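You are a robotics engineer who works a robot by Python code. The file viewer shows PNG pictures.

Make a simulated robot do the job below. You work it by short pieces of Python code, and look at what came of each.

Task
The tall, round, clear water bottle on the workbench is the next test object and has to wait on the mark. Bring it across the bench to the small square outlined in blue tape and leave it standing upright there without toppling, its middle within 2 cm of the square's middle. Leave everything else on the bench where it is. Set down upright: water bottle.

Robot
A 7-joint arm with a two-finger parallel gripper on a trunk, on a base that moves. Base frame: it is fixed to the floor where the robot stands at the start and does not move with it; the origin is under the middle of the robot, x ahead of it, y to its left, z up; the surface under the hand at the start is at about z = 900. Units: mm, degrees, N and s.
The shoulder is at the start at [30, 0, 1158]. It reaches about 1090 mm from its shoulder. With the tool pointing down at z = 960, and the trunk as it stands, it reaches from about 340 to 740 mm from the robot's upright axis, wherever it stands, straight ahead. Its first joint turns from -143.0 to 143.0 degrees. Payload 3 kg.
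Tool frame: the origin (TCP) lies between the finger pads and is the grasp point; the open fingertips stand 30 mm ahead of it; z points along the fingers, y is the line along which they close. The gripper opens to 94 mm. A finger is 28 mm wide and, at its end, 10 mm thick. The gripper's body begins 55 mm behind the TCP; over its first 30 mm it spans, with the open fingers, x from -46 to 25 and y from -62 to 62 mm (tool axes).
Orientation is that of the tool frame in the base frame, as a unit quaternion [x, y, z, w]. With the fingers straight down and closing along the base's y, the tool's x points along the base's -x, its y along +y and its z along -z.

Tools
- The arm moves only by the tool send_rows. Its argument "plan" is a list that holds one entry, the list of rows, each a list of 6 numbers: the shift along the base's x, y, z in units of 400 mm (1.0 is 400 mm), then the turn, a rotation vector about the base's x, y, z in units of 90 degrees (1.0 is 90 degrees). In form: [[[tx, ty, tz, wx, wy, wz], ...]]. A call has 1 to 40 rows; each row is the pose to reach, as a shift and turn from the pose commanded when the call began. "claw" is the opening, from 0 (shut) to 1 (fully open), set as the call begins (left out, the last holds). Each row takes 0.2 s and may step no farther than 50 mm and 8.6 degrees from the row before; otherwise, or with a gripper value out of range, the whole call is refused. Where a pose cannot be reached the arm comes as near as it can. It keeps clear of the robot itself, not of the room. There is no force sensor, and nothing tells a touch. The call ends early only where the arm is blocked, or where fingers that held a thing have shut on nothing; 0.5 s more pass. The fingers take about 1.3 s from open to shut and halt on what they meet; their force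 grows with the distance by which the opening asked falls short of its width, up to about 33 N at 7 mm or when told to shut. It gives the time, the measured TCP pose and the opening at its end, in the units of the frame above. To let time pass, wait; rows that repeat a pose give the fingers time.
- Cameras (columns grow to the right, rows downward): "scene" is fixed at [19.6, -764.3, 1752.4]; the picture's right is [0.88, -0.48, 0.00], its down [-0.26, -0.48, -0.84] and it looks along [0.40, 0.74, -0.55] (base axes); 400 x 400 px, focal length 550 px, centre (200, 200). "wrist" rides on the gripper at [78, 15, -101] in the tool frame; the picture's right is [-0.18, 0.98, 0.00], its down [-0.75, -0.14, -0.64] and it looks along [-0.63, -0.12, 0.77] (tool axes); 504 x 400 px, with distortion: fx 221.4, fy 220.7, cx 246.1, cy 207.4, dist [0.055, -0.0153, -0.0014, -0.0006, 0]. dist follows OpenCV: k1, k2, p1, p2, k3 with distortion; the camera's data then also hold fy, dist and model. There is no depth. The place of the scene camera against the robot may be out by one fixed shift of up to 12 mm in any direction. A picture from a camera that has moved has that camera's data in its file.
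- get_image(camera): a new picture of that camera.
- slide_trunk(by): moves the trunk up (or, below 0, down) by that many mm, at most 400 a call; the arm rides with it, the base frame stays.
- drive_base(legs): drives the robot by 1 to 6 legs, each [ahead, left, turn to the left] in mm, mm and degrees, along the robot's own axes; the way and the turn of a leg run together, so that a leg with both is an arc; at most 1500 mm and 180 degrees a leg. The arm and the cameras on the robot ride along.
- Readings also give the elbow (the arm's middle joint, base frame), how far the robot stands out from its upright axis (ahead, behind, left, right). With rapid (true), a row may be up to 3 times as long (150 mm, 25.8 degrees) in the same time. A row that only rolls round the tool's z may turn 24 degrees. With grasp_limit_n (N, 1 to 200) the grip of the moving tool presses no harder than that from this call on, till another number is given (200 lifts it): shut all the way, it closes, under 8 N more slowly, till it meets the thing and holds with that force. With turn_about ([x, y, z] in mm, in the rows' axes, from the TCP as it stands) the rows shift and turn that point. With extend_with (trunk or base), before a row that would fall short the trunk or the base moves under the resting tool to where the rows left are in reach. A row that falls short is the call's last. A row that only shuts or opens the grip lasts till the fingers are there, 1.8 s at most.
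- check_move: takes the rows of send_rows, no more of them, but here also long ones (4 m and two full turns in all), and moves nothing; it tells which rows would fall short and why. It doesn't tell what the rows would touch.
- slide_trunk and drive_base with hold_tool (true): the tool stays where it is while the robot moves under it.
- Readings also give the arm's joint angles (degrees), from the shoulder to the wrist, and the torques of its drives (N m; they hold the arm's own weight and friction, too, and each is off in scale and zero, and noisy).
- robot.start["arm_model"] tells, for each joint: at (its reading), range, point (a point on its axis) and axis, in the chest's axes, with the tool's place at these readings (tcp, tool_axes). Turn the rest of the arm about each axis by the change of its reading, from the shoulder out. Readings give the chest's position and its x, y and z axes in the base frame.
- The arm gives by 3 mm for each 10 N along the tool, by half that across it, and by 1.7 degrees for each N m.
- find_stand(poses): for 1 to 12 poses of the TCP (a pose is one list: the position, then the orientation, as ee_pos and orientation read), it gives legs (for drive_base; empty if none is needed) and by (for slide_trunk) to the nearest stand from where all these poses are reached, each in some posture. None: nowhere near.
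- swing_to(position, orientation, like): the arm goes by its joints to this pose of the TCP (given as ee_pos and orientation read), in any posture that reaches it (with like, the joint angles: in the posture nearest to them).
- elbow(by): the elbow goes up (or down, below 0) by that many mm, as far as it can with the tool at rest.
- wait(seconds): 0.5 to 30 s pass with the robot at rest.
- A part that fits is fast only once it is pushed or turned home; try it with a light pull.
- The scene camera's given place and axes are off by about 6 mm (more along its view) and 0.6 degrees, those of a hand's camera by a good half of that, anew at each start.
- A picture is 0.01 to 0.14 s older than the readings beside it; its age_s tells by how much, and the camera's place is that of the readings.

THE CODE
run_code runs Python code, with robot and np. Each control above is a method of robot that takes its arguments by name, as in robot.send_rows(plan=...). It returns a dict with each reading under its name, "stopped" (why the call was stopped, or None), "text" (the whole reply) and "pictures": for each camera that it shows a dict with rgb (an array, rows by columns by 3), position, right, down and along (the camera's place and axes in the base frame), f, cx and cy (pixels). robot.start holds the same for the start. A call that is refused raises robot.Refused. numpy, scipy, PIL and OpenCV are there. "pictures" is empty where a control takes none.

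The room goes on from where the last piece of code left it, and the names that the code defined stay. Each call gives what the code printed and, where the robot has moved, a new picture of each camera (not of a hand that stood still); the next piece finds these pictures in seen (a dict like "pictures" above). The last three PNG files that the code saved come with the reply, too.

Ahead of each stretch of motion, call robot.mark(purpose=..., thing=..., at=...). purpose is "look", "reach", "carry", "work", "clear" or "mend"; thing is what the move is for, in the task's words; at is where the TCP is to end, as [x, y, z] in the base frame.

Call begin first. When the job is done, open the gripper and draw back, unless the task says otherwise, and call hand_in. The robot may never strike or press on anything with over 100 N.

Request:
begin()

```text
The code runs in /workdir/runs/start0.
clock: 0.0
ee_pos: [435.5, -280.5, 1177.9]
orientation: [0.001, 1.0, 0.001, -0.001]
grip_width: 94.2
joint angles: [34.4, 10.5, 0.4, 24.6, -0.8, 16.8, -34.2]
joint torques: [0.76, -13.33, -1.3, -3.53, -0.3, 0.06, -0.01]
elbow: [302.9, -189.8, 1579.9]
trunk travel left (down, up): [-249.0, 141.0]
robot x, y, heading: [-1.1, 1.6, 0.0]
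stands out: [502.0, 285.0, 258.0, 345.0]
chest position: [3.5, -1.7, 1242.1]
chest axes: [[1.0, 0.0, -0.0019], [0.0, 1.0, 0.0012], [0.0019, -0.0012, 1.0]]
at 0 s; pictures: scene, wrist
```

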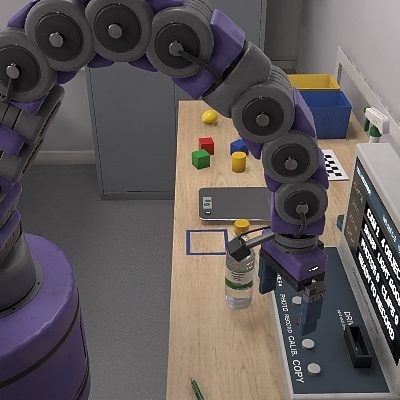

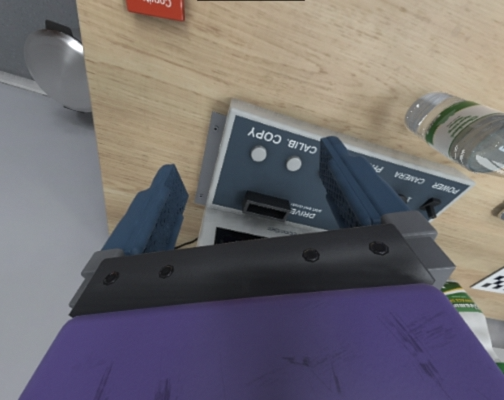

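```python
from PIL import Image
s=robot.start
print({k:v for k,v in s.items() if k not in('pictures',)})
for c,p in s['pictures'].items():
    print(c,{k:v for k,v in p.items() if k!='rgb'})
Image.fromarray(s['pictures']['scene']['rgb']).resize((1200,1200),Image.LANCZOS).save('scene.png')
Image.fromarray(s['pictures']['scene']['rgb']).crop((170,190,310,330)).resize((1120,1120),Image.BICUBIC).save('scene_c.png')
Image.fromarray(s['pictures']['wrist']['rgb']).resize((1512,1200),Image.LANCZOS).save('wrist.png')
```

```text
{'stopped': None, 'text': 'clock: 0.0\nee_pos: [435.5, -280.5, 1177.9]\norientation: [0.001, 1.0, 0.001, -0.001]\ngrip_width: 94.2\njoint angles: [34.4, 10.5, 0.4, 24.6, -0.8, 16.8, -34.2]\njoint torques: [0.76, -13.33, -1.3, -3.53, -0.3, 0.06, -0.01]\nelbow: [302.9, -189.8, 1579.9]\ntrunk travel left (down, up): [-249.0, 141.0]\nrobot x, y, heading: [-1.1, 1.6, 0.0]\nstands out: [502.0, 285.0, 258.0, 345.0]\nchest position: [3.5, -1.7, 1242.1]\nchest axes: [[1.0, 0.0, -0.0019], [0.0, 1.0, 0.0012], [0.0019, -0.0012, 1.0]]', 'clock': 0.0, 'ee_pos': [435.5, -280.5, 1177.9], 'orientation': [0.001, 1.0, 0.001, -0.001], 'grip_width': 94.2, 'joint angles': [34.4, 10.5, 0.4, 24.6, -0.8, 16.8, -34.2], 'joint torques': [0.76, -13.33, -1.3, -3.53, -0.3, 0.06, -0.01], 'elbow': [302.9, -189.8, 1579.9], 'trunk travel left (down, up)': [-249.0, 141.0], 'robot x, y, heading': [-1.1, 1.6, 0.0], 'stands out': [502.0, 285.0, 258.0, 345.0], 'chest position': [3.5, -1.7, 1242.1], 'chest axes': [[1.0, 0.0, -0.0019], [0.0, 1.0, 0.0012], [0.0019, -0.0012, 1.0]], 'arm_model': {'at': [34.37, 10.48, 0.38, 24.57, -0.81, 16.76, -34.24], 'range': [[-141.0, 141.0], [-24.0, 37.0], [-36.0, 36.0], [-17.0, 37.0], [-164.0, 164.0], [-39.0, 39.0], [-172.0, 172.0]], 'point': [[27.8, 1.4, -84.1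], [57.7, -19.1, 131.7], [115.9, -59.5, 248.2], [300.1, -188.6, 338.4], [343.6, -218.2, 295.0], [430.1, -276.9, 134.2], [430.2, -277.0, 74.2]], 'axis': [[0.0019, -0.0012, -1.0], [1.6935, 2.4763, 0.0003], [1.4106, -0.9646, -1.039], [2.2805, 3.2859, 0.0456], [0.6374, -0.4335, -0.6371], [1.6882, 2.4799, 0.0015], [0.0026, -0.0012, -1.0]], 'slides': [False, False, False, False, False, False, False], 'tcp': [430.6, -277.2, -60.8], 'tool_axes': [[-1.0, 0.0, -0.0026], [0.0, 1.0, -0.0012], [0.0026, -0.0012, -1.0]]}}
scene {'position': array([  19.6, -764.3, 1752.4]), 'right': array([ 0.8781, -0.4784,  0.    ]), 'down': array([-0.2613, -0.4795, -0.8377]), 'along': array([ 0.4008,  0.7356, -0.5461]), 'f': 549.5, 'cx': 200.0, 'cy': 200.0, 'age_s': 0.057}
wrist {'position': array([ 358.4, -265. , 1277.8]), 'right': array([ 0.1834,  0.983 , -0.0015]), 'down': array([ 0.7552, -0.1399,  0.6404]), 'along': array([ 0.6292, -0.1186, -0.7681]), 'f': 221.4, 'cx': 246.1, 'cy': 207.4, 'fy': 220.7, 'dist': array([ 0.055 , -0.0153, -0.0014, -0.0006,  0.    ]), 'model': 'radial', 'age_s': 0.036}
at 0 s; pictures: scene.png, scene_c.png, wrist.png
```

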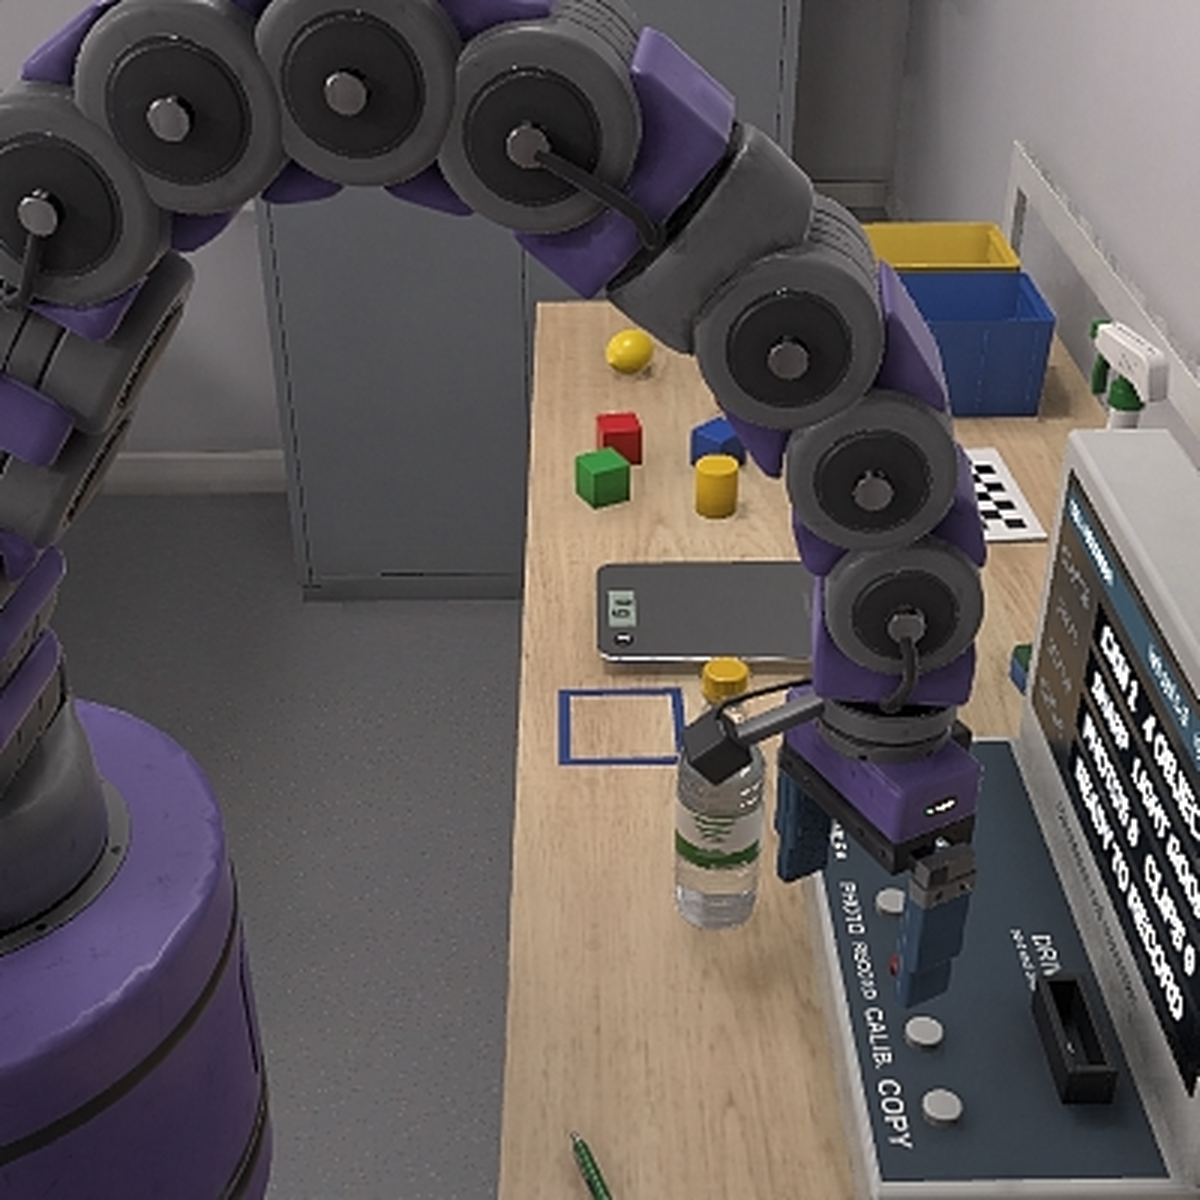

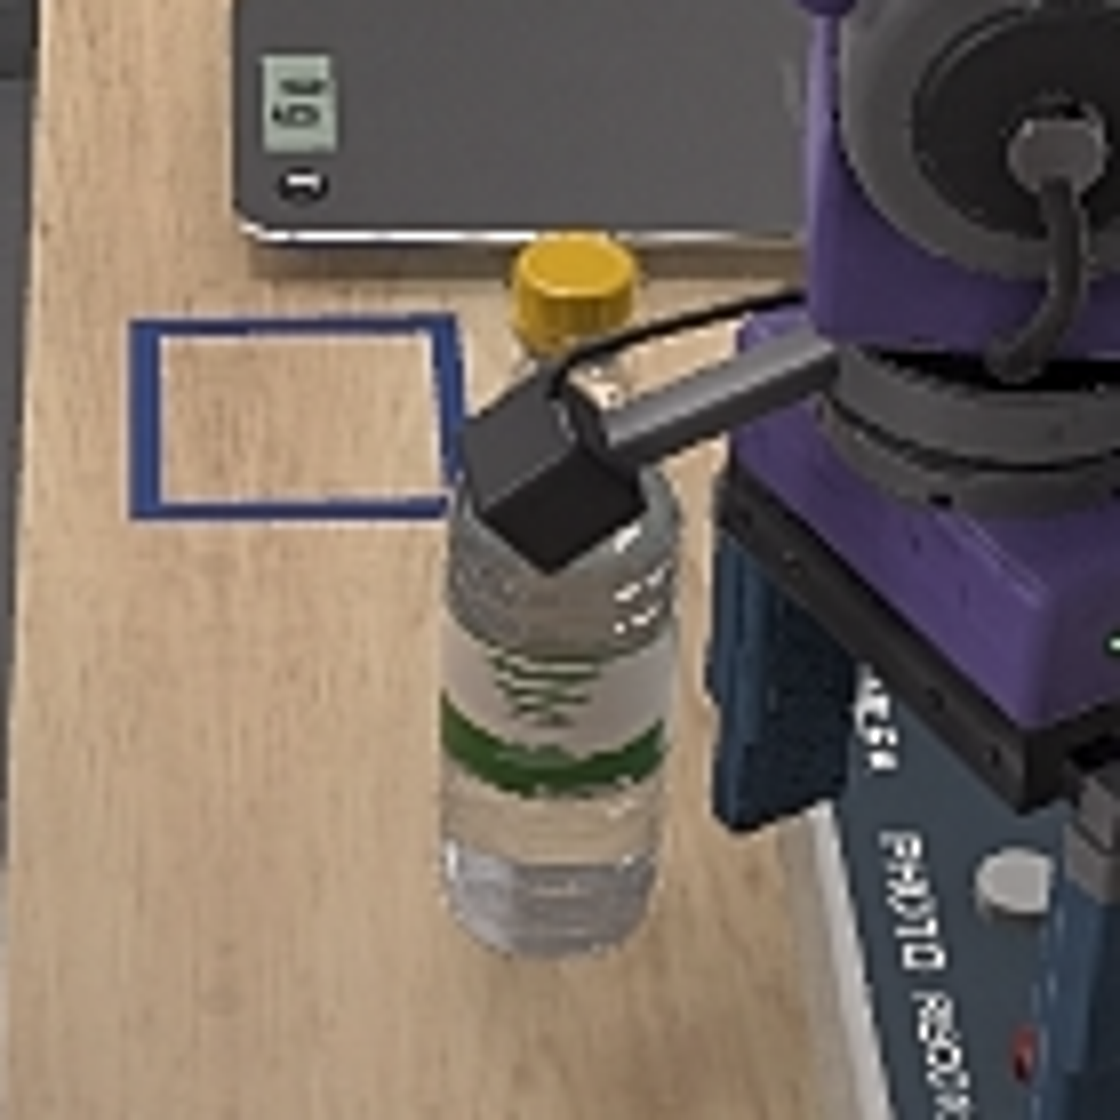

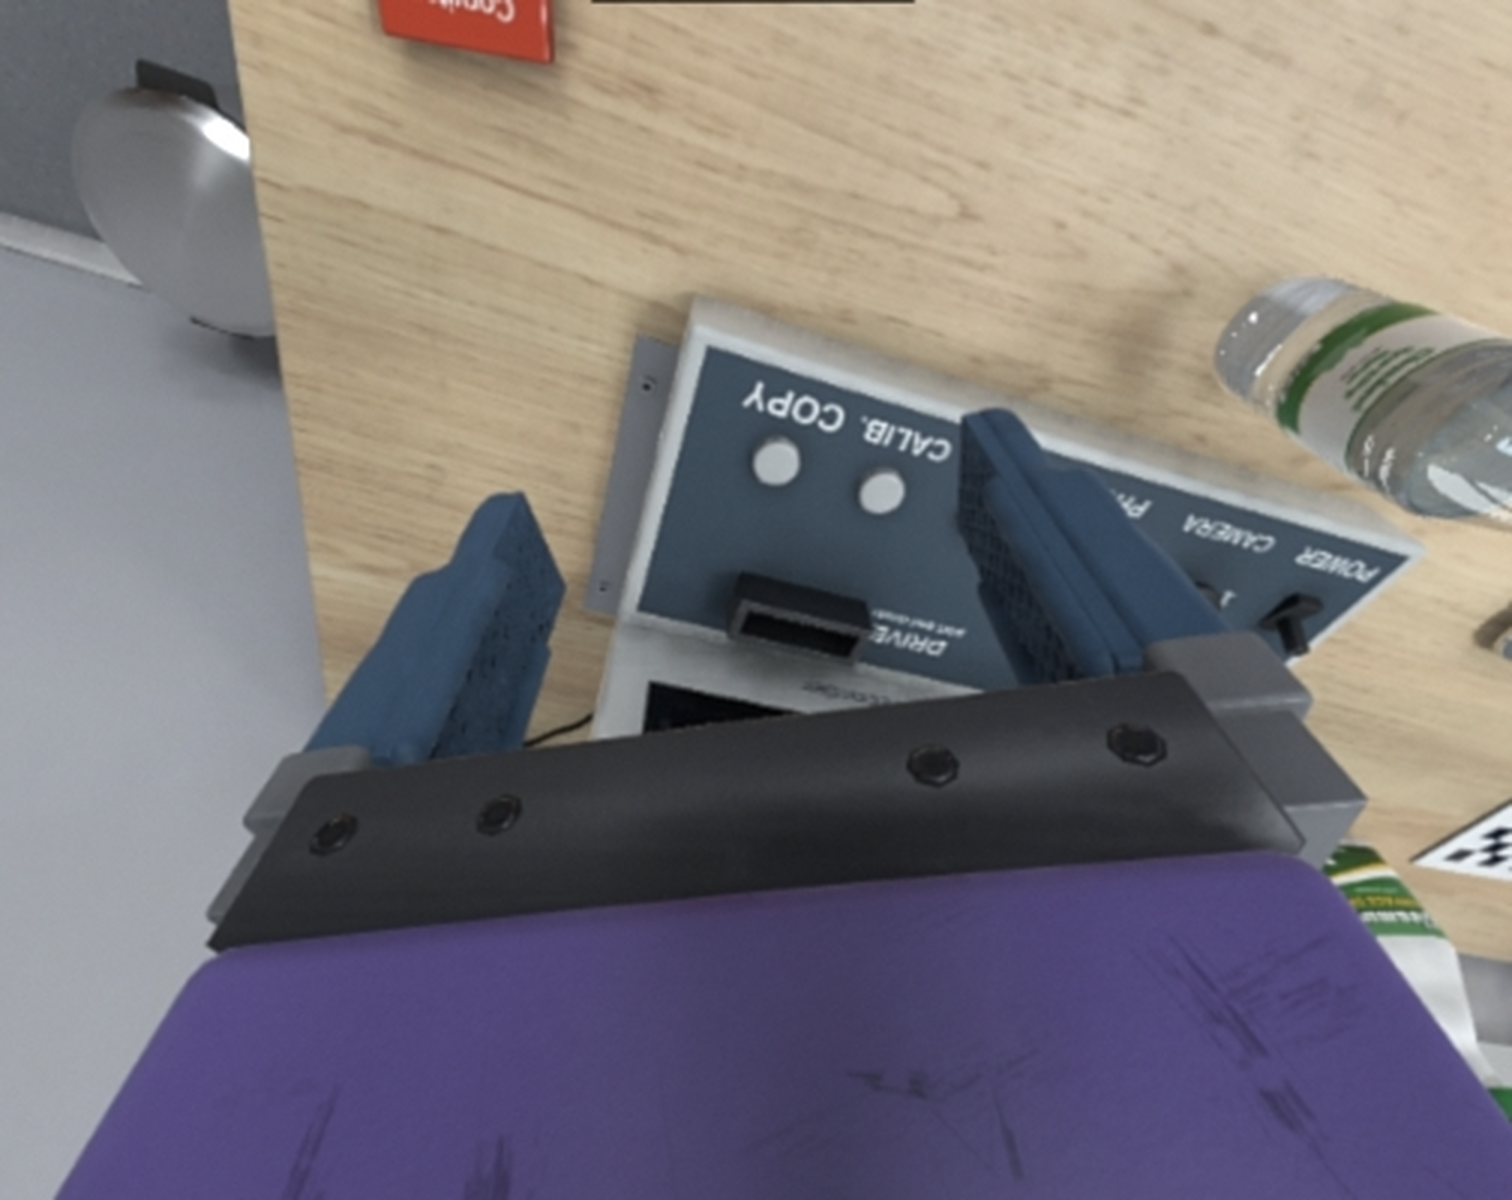

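```python
import cv2
from scipy.spatial.transform import Rotation as R
def ray(p,u,v):
    if 'dist' in p:
        K=np.array([[p['f'],0,p['cx']],[0,p['fy'],p['cy']],[0,0,1]])
        x,y=cv2.undistortPoints(np.array([[[u,v]]],float),K,np.array(p['dist'],float))[0,0]
    else:
        x,y=(u-p['cx'])/p['f'],(v-p['cy'])/p['f']
    d=x*np.array(p['right'])+y*np.array(p['down'])+np.array(p['along'])
    return np.array(p['position'],float),d/np.linalg.norm(d)
def atz(p,u,v,z):
    o,d=ray(p,u,v); return o+d*(z-o[2])/d[2]
def proj(p,X):
    X=np.atleast_2d(np.array(X,float))-p['position']
    c=np.stack([X@p['right'],X@p['down'],X@p['along']],1)
    if 'dist' in p:
        K=np.array([[p['f'],0,p['cx']],[0,p['fy'],p['cy']],[0,0,1]])
        return cv2.projectPoints(c,np.zeros(3),np.zeros(3),K,np.array(p['dist'],float))[0][:,0]
    return np.stack([c[:,0]/c[:,2]*p['f']+p['cx'],c[:,1]/c[:,2]*p['f']+p['cy']],1)
def tri(rs):
    A=np.zeros((3,3));b=np.zeros(3)
    for o,d in rs:
        M=np.eye(3)-np.outer(d,d);A+=M;b+=M@o
    X=np.linalg.solve(A,b)
    return X,[float(np.linalg.norm(np.cross(X-o,d))) for o,d in rs]
np.set_printoptions(precision=1,suppress=True)
S0=s['pictures']['scene'];W0=s['pictures']['wrist']
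for n,a,b in [('copy',(941,1105),(776,461)),('calib',(923,1031),(882,492)),('corner',(881,1176),(707,346)),('bottom',(716,900),(1275,335))]:
    print(n,tri([ray(S0,a[0]/3,a[1]/3),ray(W0,b[0]/3,b[1]/3)]))
for z in (890,900,910):
    cs=[atz(S0,170+u/8,190+v/8,z) for u,v in [(131,321),(455,313),(472,517),(130,520)]]
    print(z,np.array(cs),np.mean(cs,0),[np.linalg.norm(cs[i]-cs[i-1]) for i in range(4)])
    print('bottle front', atz(S0,170+548/8,190+960/8,z),atz(S0,170+442/8,190+890/8,z+5),atz(S0,170+657/8,190+890/8,z+5))
for z in (1080,1090,1100,1110,1120):
    print('cap',atz(S0,170+577/8,190+265/8,z),atz(S0,170+515/8,190+268/8,z),atz(S0,170+638/8,190+272/8,z))
print('edge',atz(S0,537/3,303/3,900),atz(S0,500/3,1190/3,900))
```

```text
copy (array([ 520.6, -275.4,  951. ]), [0.539059551241622, 0.5390595512414412])
calib (array([ 551.2, -220.4,  946.7]), [0.2261914537657724, 0.22619145376581054])
corner (array([ 457.3, -299.2,  950.7]), [1.052731552346956, 1.0527315523469594])
bottom (array([534.8,   3.7, 881.7]), [2.7753458935465334, 2.7753458935464552])
890 [[550.9 286.2 890. ]
 [647.4 238.7 890. ]
 [596.7 143.7 890. ]
 [502.4 193.4 890. ]] [574.4 215.5 890. ] [np.float64(104.69116404047698), np.float64(107.63723219205005), np.float64(107.68306101863853), np.float64(106.57801945595158)]
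bottle front [515. -32. 890.] [500.7   1.1 895. ] [553.2 -27.6 895. ]
900 [[544.7 274.1 900. ]
 [640.2 227.1 900. ]
 [590.  133.2 900. ]
 [496.8 182.3 900. ]] [567.9 204.2 900. ] [np.float64(103.4772126949241), np.float64(106.38911957386753), np.float64(106.43441699012939), np.float64(105.34218898916171)]
bottle front [509.2 -40.5 900. ] [495.1  -7.9 905. ] [547.  -36.2 905. ]
910 [[538.5 261.9 910. ]
 [632.9 215.5 910. ]
 [583.3 122.7 910. ]
 [491.2 171.2 910. ]] [561.5 192.8 910. ] [np.float64(102.26326134937128), np.float64(105.14100695568506), np.float64(105.1857729616201), np.float64(104.10635852237199)]
bottle front [503.5 -49.  910. ] [489.4 -16.8 915. ] [540.8 -44.8 915. ]
cap [ 548.3   20.7 1080. ] [ 533.3   27.4 1080. ] [ 560.7   10.4 1080. ]
cap [ 540.4    9.1 1090. ] [ 525.6   15.6 1090. ] [ 552.6   -1.1 1090. ]
cap [ 532.6   -2.6 1100. ] [ 518.     3.8 1100. ] [ 544.6  -12.6 1100. ]
cap [ 524.7  -14.3 1110. ] [ 510.4   -7.9 1110. ] [ 536.5  -24.2 1110. ]
cap [ 516.9  -26.  1120. ] [ 502.7  -19.7 1120. ] [ 528.5  -35.7 1120. ]
edge [ 913.3 1048.2  900. ] [ 275.6 -166.7  900. ]
at 0 s; pictures: none, as the robot has not moved
```

```python
print(robot.find_stand(poses=[[523,-14,1180,0,1,0,0],[523,-14,1080,0,1,0,0],[568,204,1150,0,1,0,0],[568,204,1080,0,1,0,0],[568,204,1200,0,1,0,0]]))
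cmd=np.array(s['ee_pos'],float)
def rows_for(pts):
    return [[*((np.array(p)-cmd)/400).tolist(),0,0,0] for p in pts]
print(robot.check_move(plan=[rows_for([[523,-14,1182],[523,-14,1100],[523,-14,1150],[568,204,1150],[568,204,1100],[568,204,1200]])])['text'])
def line(a,b,n):
    t=np.arange(1,n+1)/n; e=(1-np.cos(np.pi*t))/2
    return [np.array(a,float)+(np.array(b,float)-a)*k for k in e]
def go(pts,**kw):
    global cmd
    r=robot.send_rows(plan=[rows_for(pts)],**kw)
    cmd=np.array(pts[-1],float)
    print(r['stopped'],r['text'])
    return r
```

```text
{'stopped': None, 'text': 'legs: []\nby: 0.0', 'legs': [], 'by': 0.0, 'pictures': {}}
every row is in reach
at 0 s; pictures: scene, wrist
```

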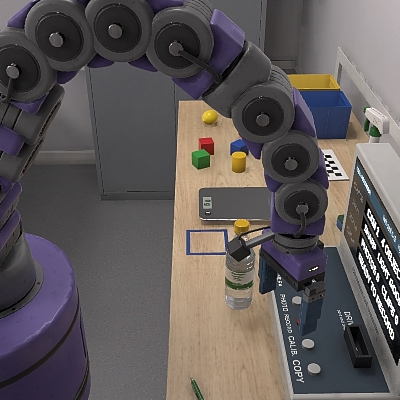

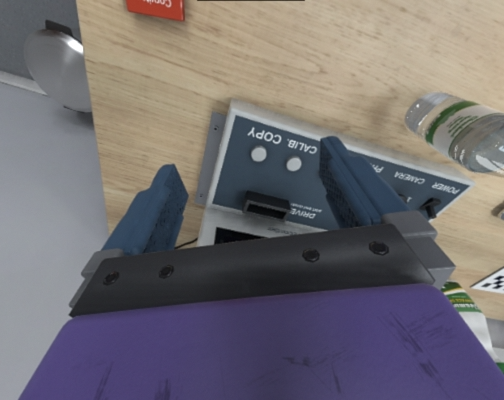

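```python
tgt=[524,-12,1180]
robot.mark(purpose="reach",thing="water bottle",at=tgt)
r=go(line(cmd,tgt,11),claw=1.0)
S1=robot.get_image(camera='scene')['pictures']['scene'];W1=robot.get_image(camera='wrist')['pictures']['wrist']
print({k:v for k,v in W1.items() if k!='rgb'})
Image.fromarray(S1['rgb']).crop((170,190,310,330)).resize((1120,1120),Image.BICUBIC).save('scene_c.png')
Image.fromarray(W1['rgb']).resize((1512,1200),Image.LANCZOS).save('wrist.png')
```

```text
None clock: 3.3
ee_pos: [522.1, -9.9, 1181.3]
orientation: [0.001, 1.0, 0.0, -0.001]
grip_width: 94.2
joint angles: [7.3, 10.2, -7.3, 24.4, 16.1, 17.4, -9.7]
joint torques: [1.26, -13.09, 0.55, -4.28, -0.34, 0.13, -0.05]
elbow: [361.7, 15.5, 1578.6]
joints allow a turn about the tool's z of: [200.0, -190.0]
trunk travel left (down, up): [-249.0, 141.0]
robot x, y, heading: [-1.1, 1.6, 0.0]
stands out: [580.0, 286.0, 258.0, 257.0]
chest position: [2.5, 1.9, 1241.0]
chest axes: [[1.0, 0.0, -0.0023], [0.0, 1.0, -0.0006], [0.0023, 0.0006, 1.0]]
{'position': array([ 444.7,    5.8, 1282.1]), 'right': array([ 0.2,  1. , -0. ]), 'down': array([ 0.8, -0.1,  0.6]), 'along': array([ 0.6, -0.1, -0.8]), 'f': 221.4, 'cx': 246.1, 'cy': 207.4, 'fy': 220.7, 'dist': array([ 0.1, -0. , -0. , -0. ,  0. ]), 'model': 'radial', 'age_s': 0.035}
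at 3 s; pictures: scene, wrist, scene_c.png, wrist.png
```

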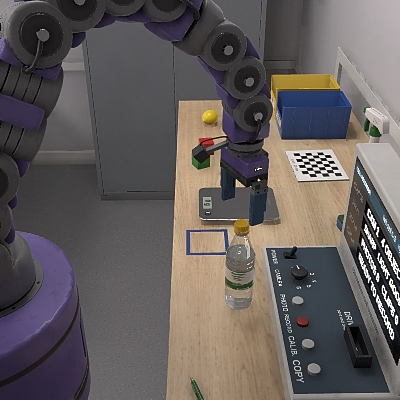

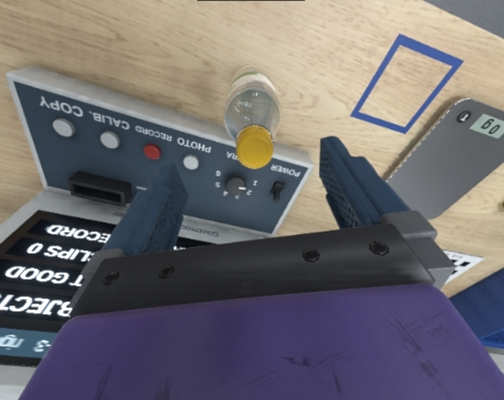

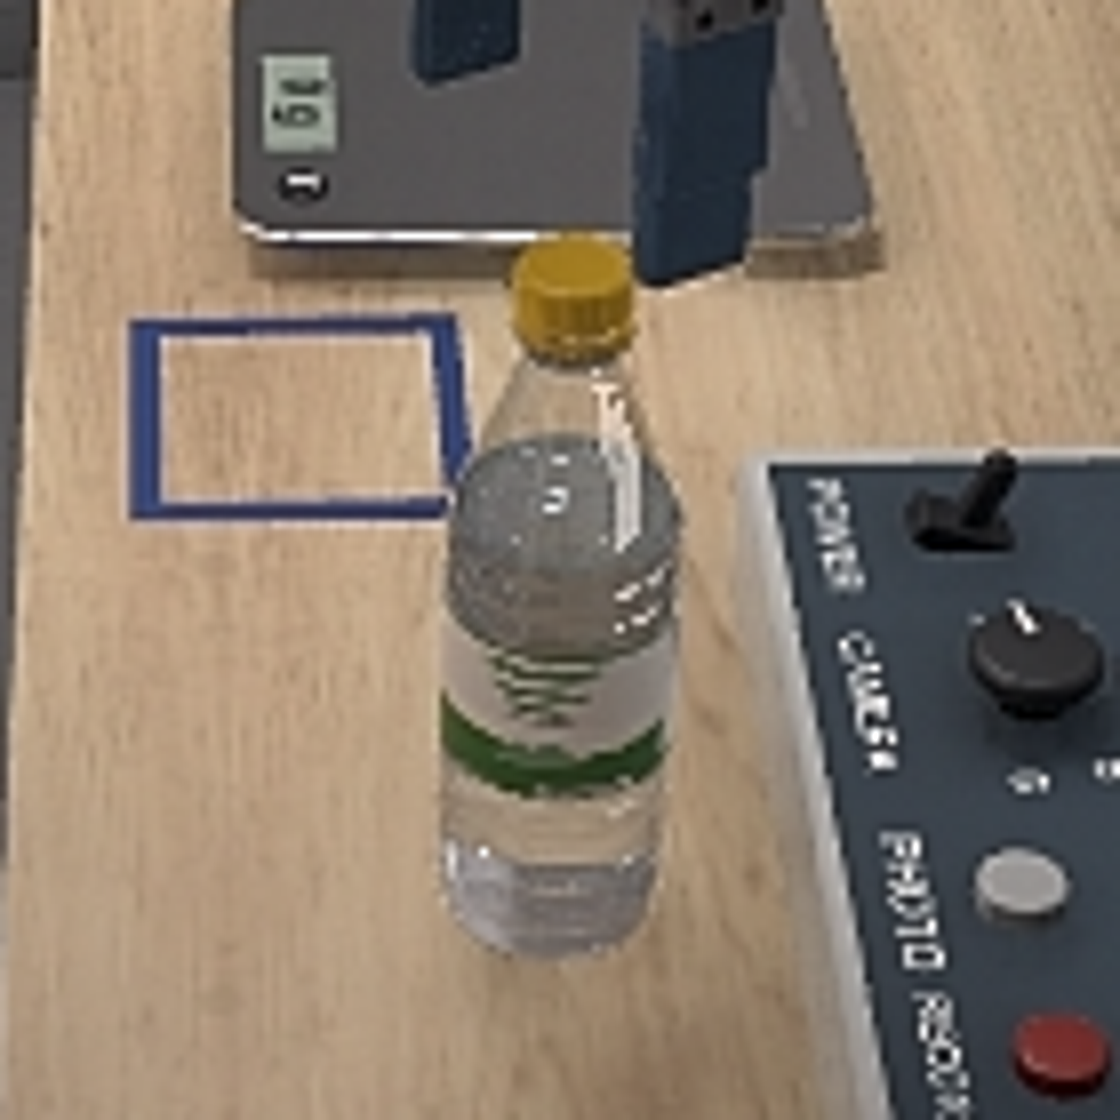

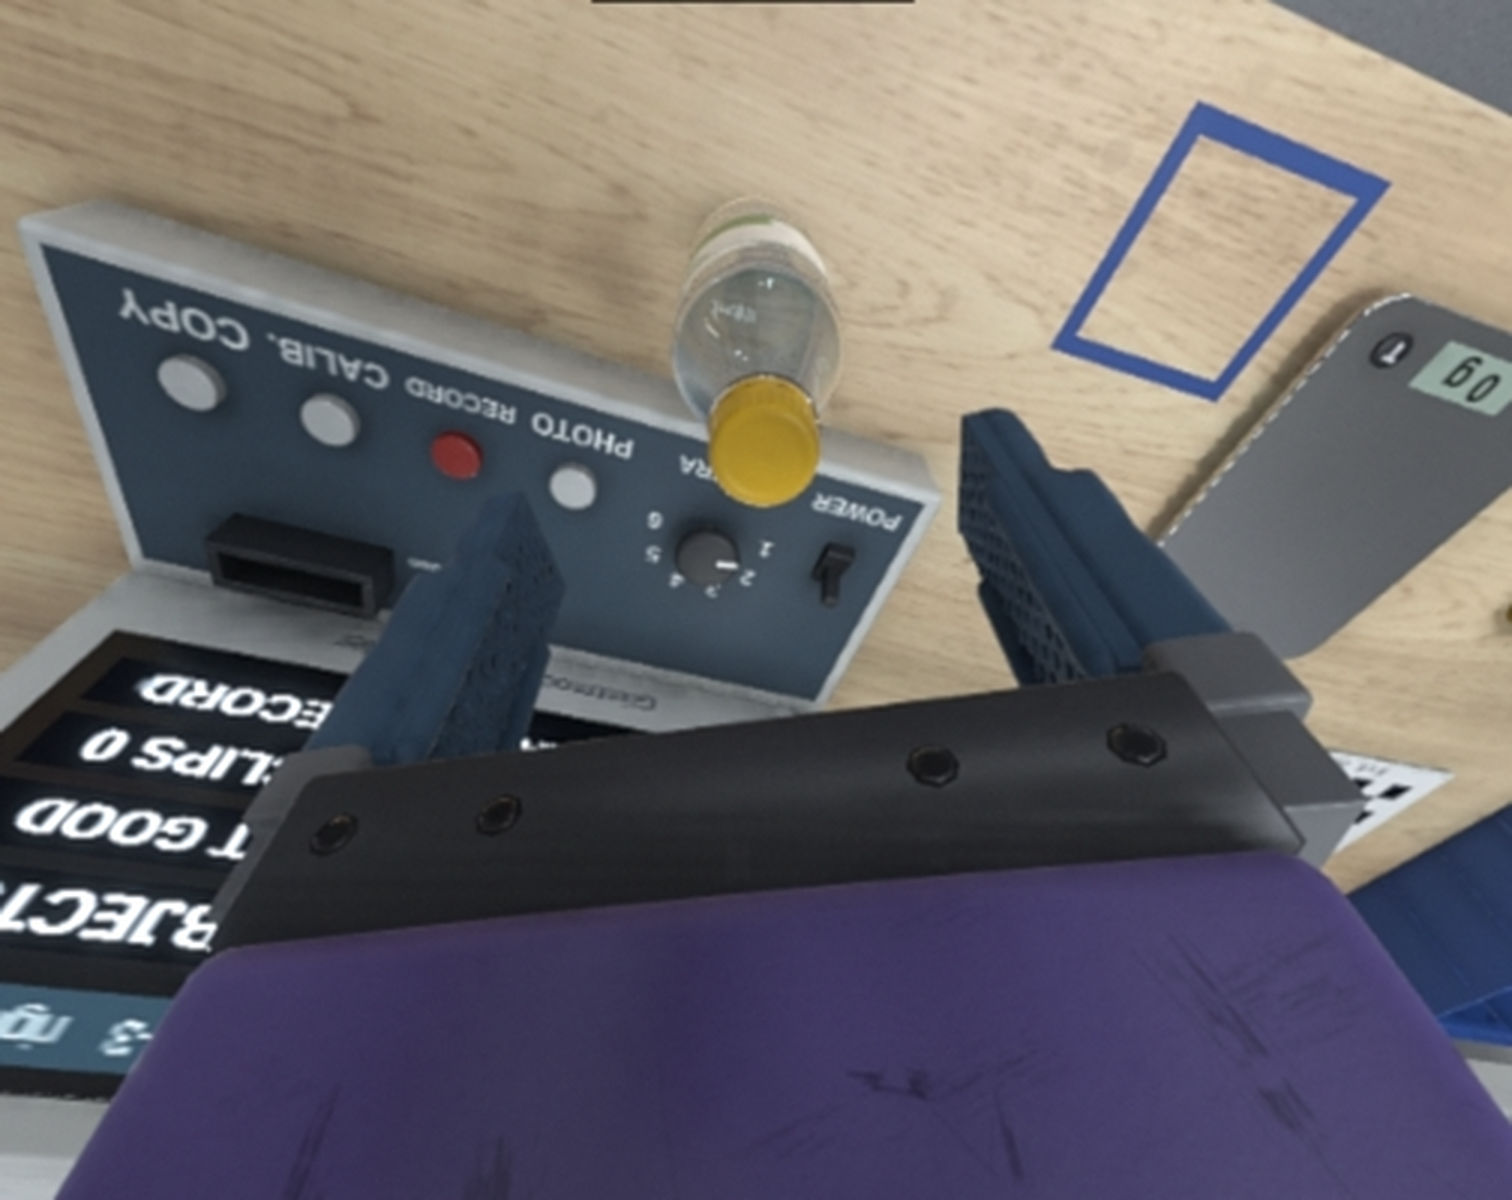

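```python
sc=lambda u,v:(170+u/8,190+v/8)
w3=lambda u,v:(u/3,v/3)
print('cap',tri([ray(S1,*sc(574,265)),ray(W1,*w3(765,456))]))
cs=[]
for a,b in [((131,321),(1391,184)),((455,313),(1217,402)),((476,517),(1052,347)),((130,520),(1198,101))]:
    X,e=tri([ray(S1,*sc(*a)),ray(W1,*w3(*b))]);cs.append(X);print(X,e,atz(W1,*w3(*b),900))
print(np.mean(cs,0))
for n,a,b,c in [('copy',(941,1105),(776,461),(189,384)),('calib',(923,1031),(882,492),(328,420)),('corner',(881,1176),(707,346),(41,245)),('corner2',(798,743),(1410,556),(925,500))]:
    print(n,tri([ray(S0,*w3(*a)),ray(W0,*w3(*b))]),tri([ray(S0,*w3(*a)),ray(W1,*w3(*c))]),tri([ray(W1,*w3(*c)),ray(W0,*w3(*b))]))
# fingers
tcp=np.array(r['ee_pos'])
for sy in(-1,1):
  for sx in (-1,1):
    P=tcp+[sx*14,sy*47,-30];Q=tcp+[sx*14,sy*57,-30]
    print(sx,sy,(proj(S1,P)-[170,190])*8,(proj(S1,Q)-[170,190])*8,proj(W1,P)*3,proj(W1,Q)*3)
for z in (1100,1110,1120):
    print(z,atz(W1,*w3(765,456),z),np.linalg.norm(atz(W1,*w3(711,452),z)-atz(W1,*w3(819,456),z)))
Image.fromarray(W1['rgb']).crop((190,55,320,185)).resize((1040,1040),Image.BICUBIC).save('wrist.png')
```

```text
cap (array([ 531.9,   -2.6, 1100.4]), [0.22499755048898704, 0.22499755048883713])
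[563.3 320.6 865. ] [4.584615565389259, 4.584615565389433] [550.3 297.4 900. ]
[666.8 271.4 861.9] [1.0006552406915077, 1.0006552406918017] [645.7 247.5 900. ]
[608.2 162.8 871.6] [1.7972530848106834, 1.7972530848108046] [595.3 152.4 900. ]
[506.4 210.6 877.5] [4.311155135242086, 4.31115513524197] [499.7 201.8 900. ]
[586.2 241.3 869. ]
copy (array([ 520.6, -275.4,  951. ]), [0.539059551241622, 0.5390595512414412]) (array([ 518.1, -277.4,  954.4]), [0.8200163840289245, 0.8200163840292074]) (array([ 516.9, -275.1,  956.8]), [0.163056095670577, 0.1630560956707088])
calib (array([ 551.2, -220.4,  946.7]), [0.2261914537657724, 0.22619145376581054]) (array([ 545.9, -224.5,  952.7]), [0.8642401829709287, 0.8642401829708127]) (array([ 544.6, -221.6,  957. ]), [0.7996747123371816, 0.7996747123372293])
corner (array([ 457.3, -299.2,  950.7]), [1.052731552346956, 1.0527315523469594]) (array([ 456.4, -299.5,  951.3]), [1.5918775507835181, 1.5918775507836074]) (array([ 455.5, -298.5,  951.7]), [0.5476437863116749, 0.5476437863116428])
corner2 (array([665.2,  88. , 929. ]), [3.6893869478881247, 3.6893869478880656]) (array([658.2,  77.4, 934. ]), [0.8282212398888587, 0.8282212398889061]) (array([650.4,  74.6, 947.1]), [0.9847740308653635, 0.984774030865439])
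-1 -1 [[621.1 234.5]] [[644.  255.9]] [[512.2 500.8]] [[469.2 507.8]]
1 -1 [[719.4 202.4]] [[742.8 223.3]] [[557.9 599.3]] [[519.4 605. ]]
-1 1 [[419.9  46.9]] [[399.9  28.4]] [[946.9 425.8]] [[998.1 416.5]]
1 1 [[514.2  18.7]] [[493.8   0.5]] [[944.7 540.3]] [[989.7 533.3]]
1100 [ 532.3   -2.7 1100. ] 31.731687793005413
1110 [ 527.5   -2.3 1110. ] 29.98914590431756
1120 [ 522.7   -1.8 1120. ] 28.246604015629742
at 3 s; pictures: wrist.png
```

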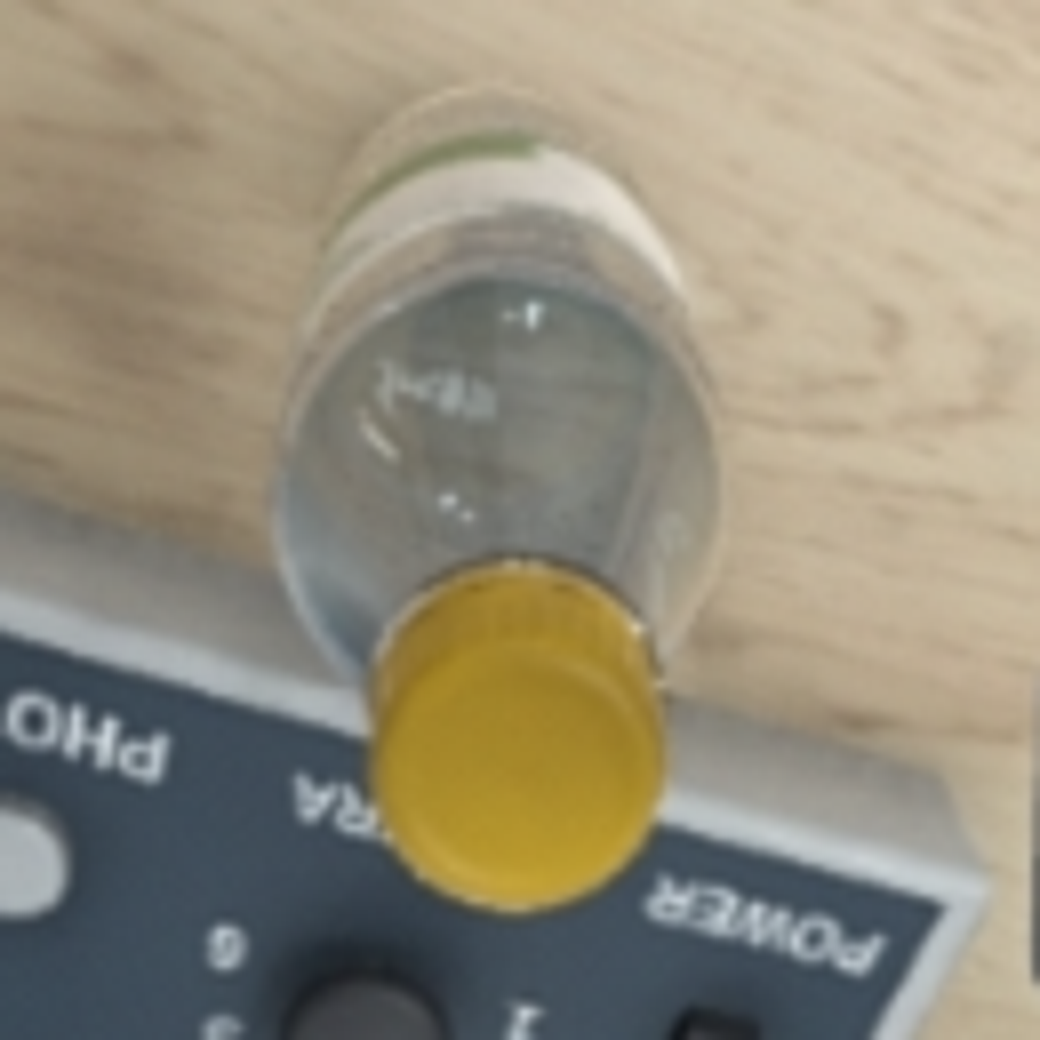

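```python
Image.fromarray(S1['rgb']).crop((200,150,290,240)).resize((1080,1080),Image.BICUBIC).save('a.png')
Image.fromarray(S0['rgb']).crop((245,250,335,340)).resize((1080,1080),Image.BICUBIC).save('b.png')
Image.fromarray(S1['rgb']).crop((250,235,400,400)).resize((1050,1155),Image.BICUBIC).save('c.png')
```

```text
at 3 s; pictures: a.png, b.png, c.png
```

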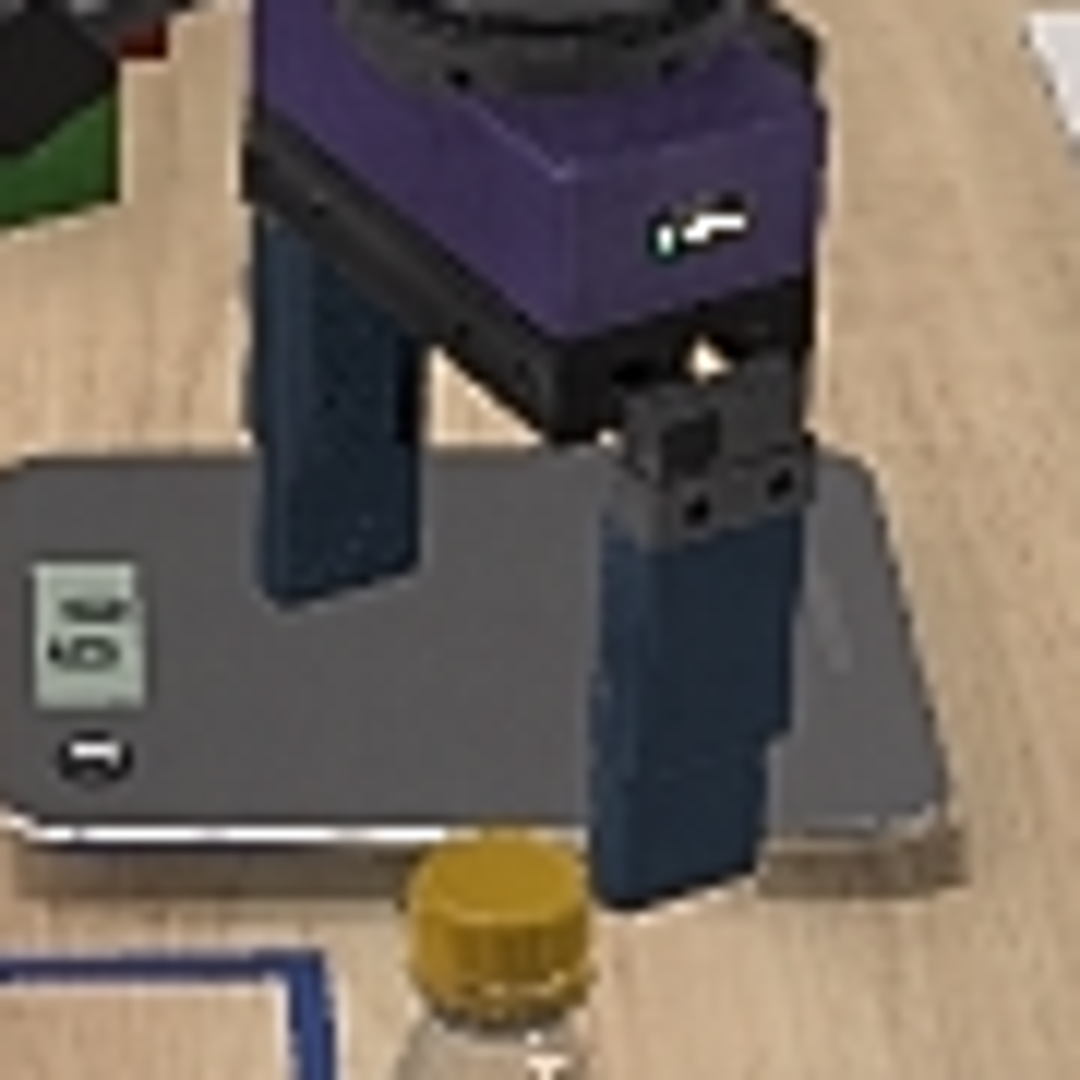

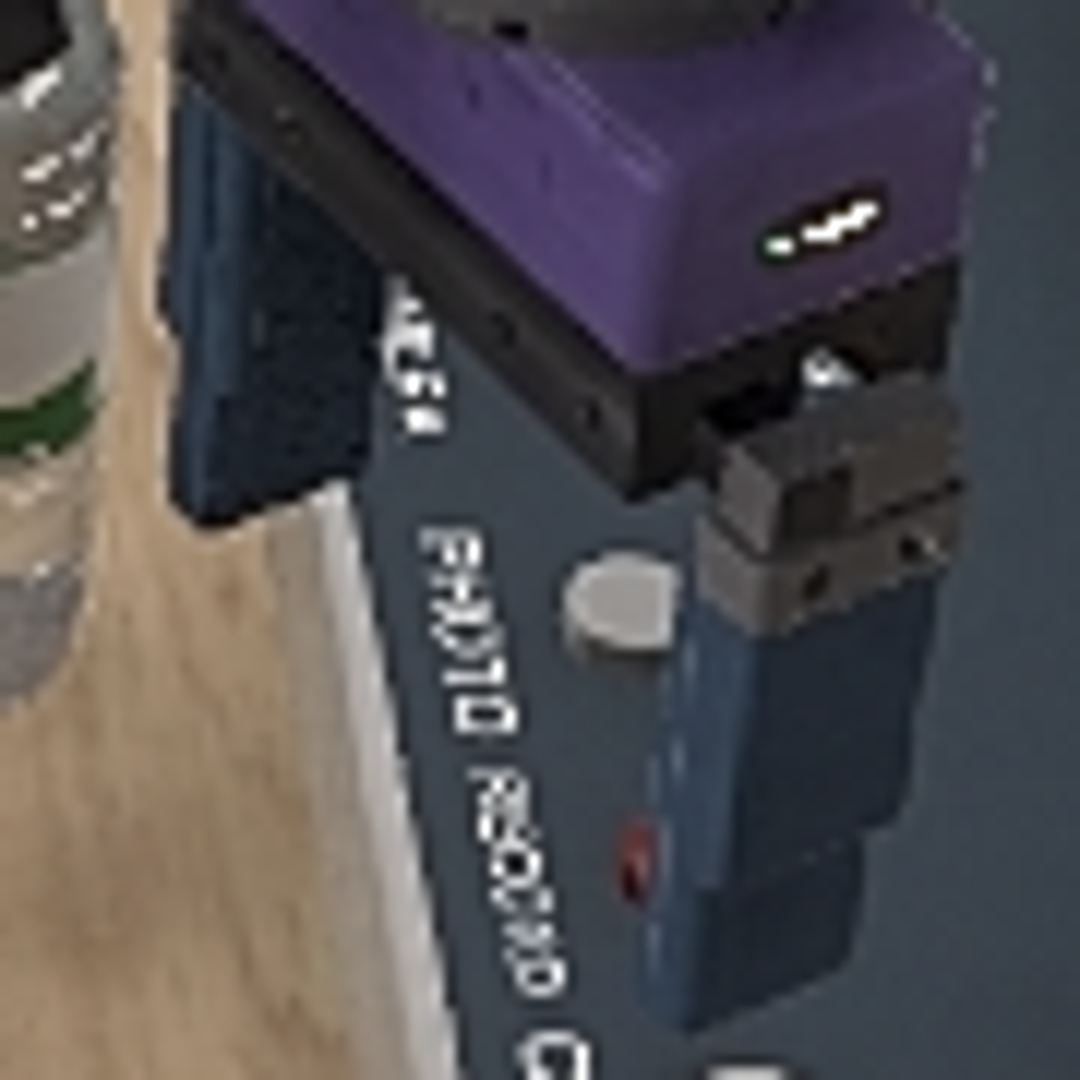

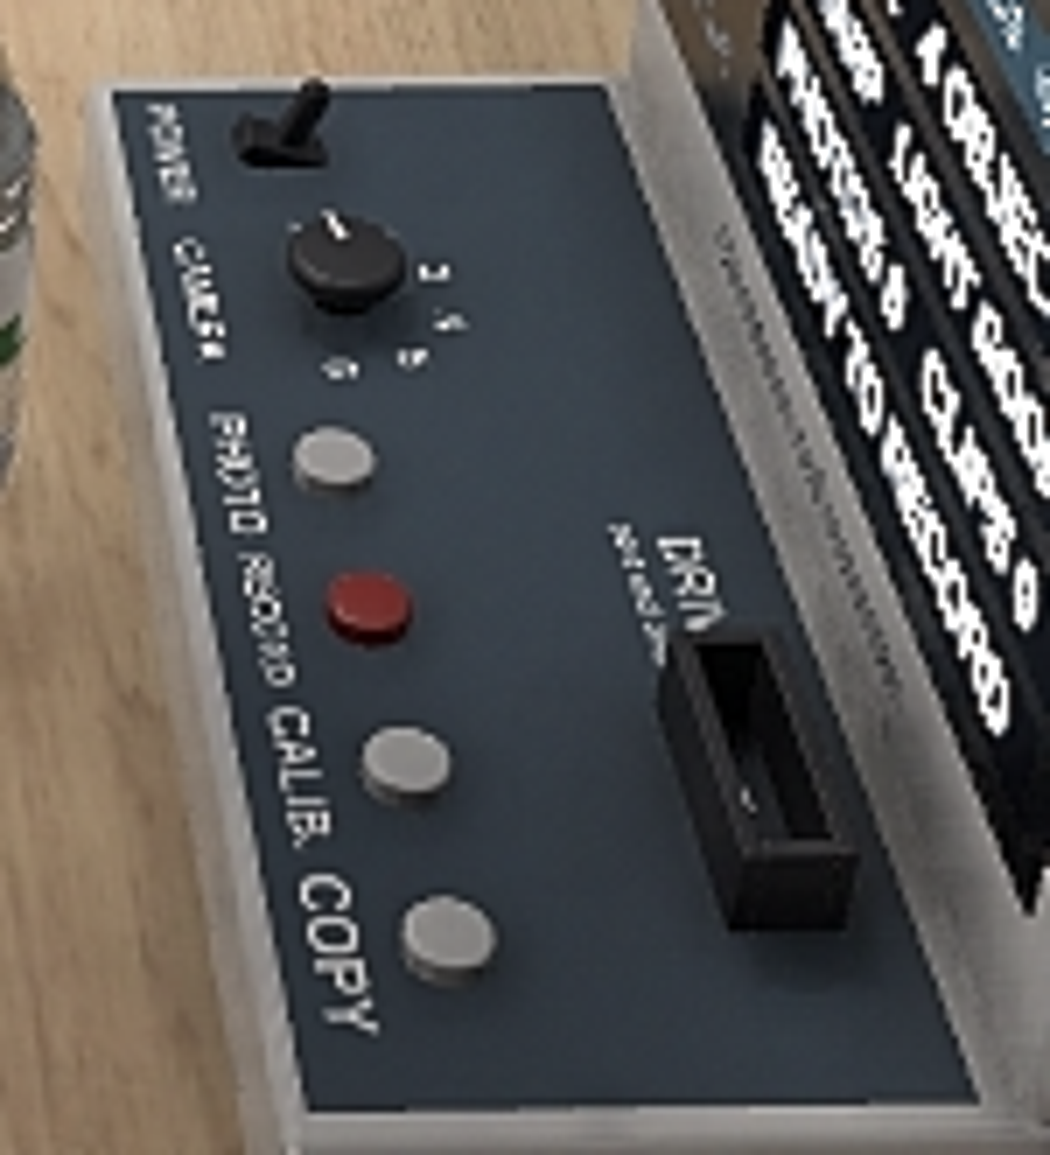

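```python
from scipy.optimize import least_squares
def corr(p,e):
    M=np.stack([p['right'],p['down'],p['along']],1)
    q=dict(p);q['position']=p['position']+M@e[:3]
    M2=M@R.from_rotvec(np.radians(e[3:6])).as_matrix()
    q['right'],q['down'],q['along']=M2.T
    return q
c7=lambda u,v:(250+u/7,235+v/7)
a12=lambda u,v:(200+u/12,150+v/12); b12=lambda u,v:(245+u/12,250+v/12)
cams={'S':S1,'W0':W0,'W1':W1}
obs={ # name:(zgroup,{cam:px})
'copy':('btn',{'S':c7(449,933),'W0':w3(776,461),'W1':w3(189,384)}),
'calib':('btn',{'S':c7(407,760),'W0':w3(882,492),'W1':w3(328,420)}),
'rec':('btn',{'S':c7(369,601),'W1':w3(455,456)}),
'photo':('btn',{'S':c7(335,455),'W1':w3(572,487)}),
'p1':('pan',{'S':c7(308,1111),'W0':w3(707,346),'W1':w3(41,245)}),
'p2':('pan',{'S':c7(111,90),'W0':w3(1410,556),'W1':w3(925,500)}),
'p3':('pan',{'S':c7(606,86),'W1':w3(816,701)}),
'p4':('pan',{'S':c7(980,1103),'W0':w3(636,611),'W1':w3(143,560)}),
'q1':('tab',{'S':sc(131,321),'W1':w3(1391,184)}),
'q2':('tab',{'S':sc(455,313),'W1':w3(1217,402)}),
'q3':('tab',{'W1':w3(1052,347)}),
'q4':('tab',{'S':sc(130,520),'W1':w3(1198,101)}),
'cap':('cap',{'S':sc(574,265),'W1':(190+518/8,55+775/8)}),
'sb':('sb',{'S':a12(95,757),'W1':w3(1391,351)}),
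}
t0=np.array(s['ee_pos']);t1=np.array(r['ee_pos'])
fixed=[('S',t1+[0,47,-30],a12(350,590),1),('S',t1+[0,-56,-30],a12(688,895),1),
       ('S',t0+[0,47,-30],b12(285,505),1),('S',t0+[0,-56,-30],b12(768,1003),1),
       ('W1',t1+[-13,-47,-30],w3(522,493),2.5),('W1',t1+[13,-47,-30],w3(566,587),2.5),
       ('W1',t1+[-13,47,-30],w3(962,415),2.5),('W1',t1+[13,47,-30],w3(958,528),2.5)]
def solve():
    names=list(obs);groups=sorted({g for g,_ in obs.values()})
    z0={'btn':955,'pan':950,'tab':900,'cap':1105,'sb':920}
    x0=np.r_[np.zeros(12),[z0.get(g,1100) for g in groups]]
    for n in names:
        g,o=obs[n];c=list(o)[-1];x0=np.r_[x0,atz(cams[c],*o[c],z0.get(g,1100))[:2]]
    def un(x):
        C={k:corr(v,x[:6] if k[0]=='S' else x[6:12]) for k,v in cams.items()}
        Z=dict(zip(groups,x[12:12+len(groups)]));xy=x[12+len(groups):].reshape(-1,2)
        return C,{n:np.r_[xy[i],Z[obs[n][0]]] for i,n in enumerate(names)}
    def f(x):
        C,P=un(x);res=[x[:3]/7,x[3:6]/0.5,x[6:9]/2.5,x[9:12]/0.3,[(P['q1'][2]-900)/10]]
        for n in names:
            for c,px in obs[n][1].items(): res.append((proj(C[c],P[n])[0]-px)/0.5)
        for c,X,px,sg in fixed: res.append((proj(C[c],X)[0]-px)/sg)
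        return np.concatenate(res)
    o=least_squares(f,x0);C,P=un(o.x)
    print('err',np.round(o.x[:12],2).tolist(),'res',o.fun)
    for n in names: print(n,P[n])
    print('square',np.mean([P['q%d'%i] for i in (1,2,3,4)],0),[round(np.linalg.norm(P['q%d'%i]-P['q%d'%(i%4+1)]),1) for i in (1,2,3,4)])
    return o.x,C,P
x,C,P=solve()
zt=P['q1'][2]
print('bottom front',atz(C['S'],*sc(548,960),zt))
for z in range(int(P['cap'][2]),890,-10): print(z,(proj(C['S'],[*P['cap'][:2],z])-[170,190])*8)
```

```text
err [0.69, -0.25, -15.55, 0.47, -0.19, -0.04, -2.55, 1.91, -0.04, -0.27, 0.32, -0.09] res [ 0.1 -0.  -2.2  0.9 -0.4 -0.1 -1.   0.8 -0.  -0.9  1.1 -0.3 -0.5 -0.3
  0.4  0.6  0.6 -0.4  0.  -0.5  0.2  0.1 -0.4 -0.2  0.8 -0.1  0.4  0.1
  0.1 -0.3  0.7  0.2  0.3  0.8  0.3  0.4 -0.4  0.1 -0.2 -0.5  0.2  0.4
 -0.5 -0.5  1.  -0.4 -0.9 -0.7  0.2  0.6 -0.   0.1 -0.   0.2 -0.7  0.1
 -0.9 -0.2 -0.2  0.4 -0.   0.1 -0.2  0.  -0.  -0.2  0.4  0.1  0.1  0.4
 -0.2  0.  -0.2  0.  -0.   0.  -0.   0.4 -0.3 -0.2 -0.5  0.5 -0.1 -0.8
 -0.5 -0.1 -0.1 -0.4 -0.3 -0.8  0.4 -0.8 -0.3]
copy [ 520.4 -275.9  958.8]
calib [ 547.8 -222.7  958.8]
rec [ 575.8 -169.6  958.8]
photo [ 603.5 -116.2  958.8]
p1 [ 459.  -300.   952.2]
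p2 [650.9  72.8 952.2]
p3 [803.   -4.9 952.2]
p4 [ 609.3 -378.3  952.2]
q1 [553.9 301.8 894.7]
q2 [651.7 251.8 894.7]
q3 [600.6 154.2 894.7]
q4 [502.9 204.1 894.7]
cap [ 528.1   -4.3 1113.9]
sb [630.6 320.7 912.8]
square [577.3 228.  894.7] [np.float64(109.8), np.float64(110.1), np.float64(109.7), np.float64(110.2)]
bottom front [515.9 -25.7 894.7]
1113 [[575.4 266.9]]
1103 [[573.9 298.7]]
1093 [[572.4 330.2]]
1083 [[570.8 361.4]]
1073 [[569.3 392.3]]
1063 [[567.8 422.9]]
1053 [[566.4 453.2]]
1043 [[564.9 483.3]]
1033 [[563.5 513.1]]
1023 [[562.  542.6]]
1013 [[560.6 571.8]]
1003 [[559.2 600.8]]
993 [[557.8 629.5]]
983 [[556.4 658. ]]
973 [[555.  686.2]]
963 [[553.7 714.1]]
953 [[552.3 741.8]]
943 [[551.  769.3]]
933 [[549.7 796.5]]
923 [[548.3 823.4]]
913 [[547.  850.2]]
903 [[545.8 876.7]]
893 [[544.5 903. ]]
at 3 s; pictures: none, as the robot has not moved
```

```python
tgt=[529,-5,1120.5]
robot.mark(purpose="reach",thing="water bottle",at=tgt)
r2=go(line(cmd,tgt,6),claw=0.65)
S2=robot.get_image(camera='scene')['pictures']['scene'];W2=robot.get_image(camera='wrist')['pictures']['wrist']
Image.fromarray(S2['rgb']).crop((170,190,310,330)).resize((1120,1120),Image.BICUBIC).save('scene_c.png')
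Image.fromarray(W2['rgb']).resize((1512,1200),Image.LANCZOS).save('wrist.png')
print(proj(corr(W2,x[6:12]),P['cap'])*3)
```

```text
None clock: 4.8
ee_pos: [528.1, -3.5, 1120.6]
orientation: [0.001, 1.0, 0.0, -0.002]
grip_width: 60.8
joint angles: [6.0, 12.4, -7.1, 24.9, 16.6, 14.5, -9.4]
joint torques: [0.72, -14.03, 0.42, -3.76, -0.22, 0.07, -0.06]
elbow: [387.6, 16.1, 1537.5]
joints allow a turn about the tool's z of: [200.0, -190.0]
trunk travel left (down, up): [-249.0, 141.0]
robot x, y, heading: [-1.1, 1.6, 0.0]
stands out: [585.0, 285.0, 258.0, 257.0]
chest position: [2.8, 2.0, 1241.0]
chest axes: [[1.0, 0.0, -0.0025], [0.0, 1.0, -0.0006], [0.0025, 0.0006, 1.0]]
[[744.7 567.3]]
at 5 s; pictures: scene, wrist, scene_c.png, wrist.png
```

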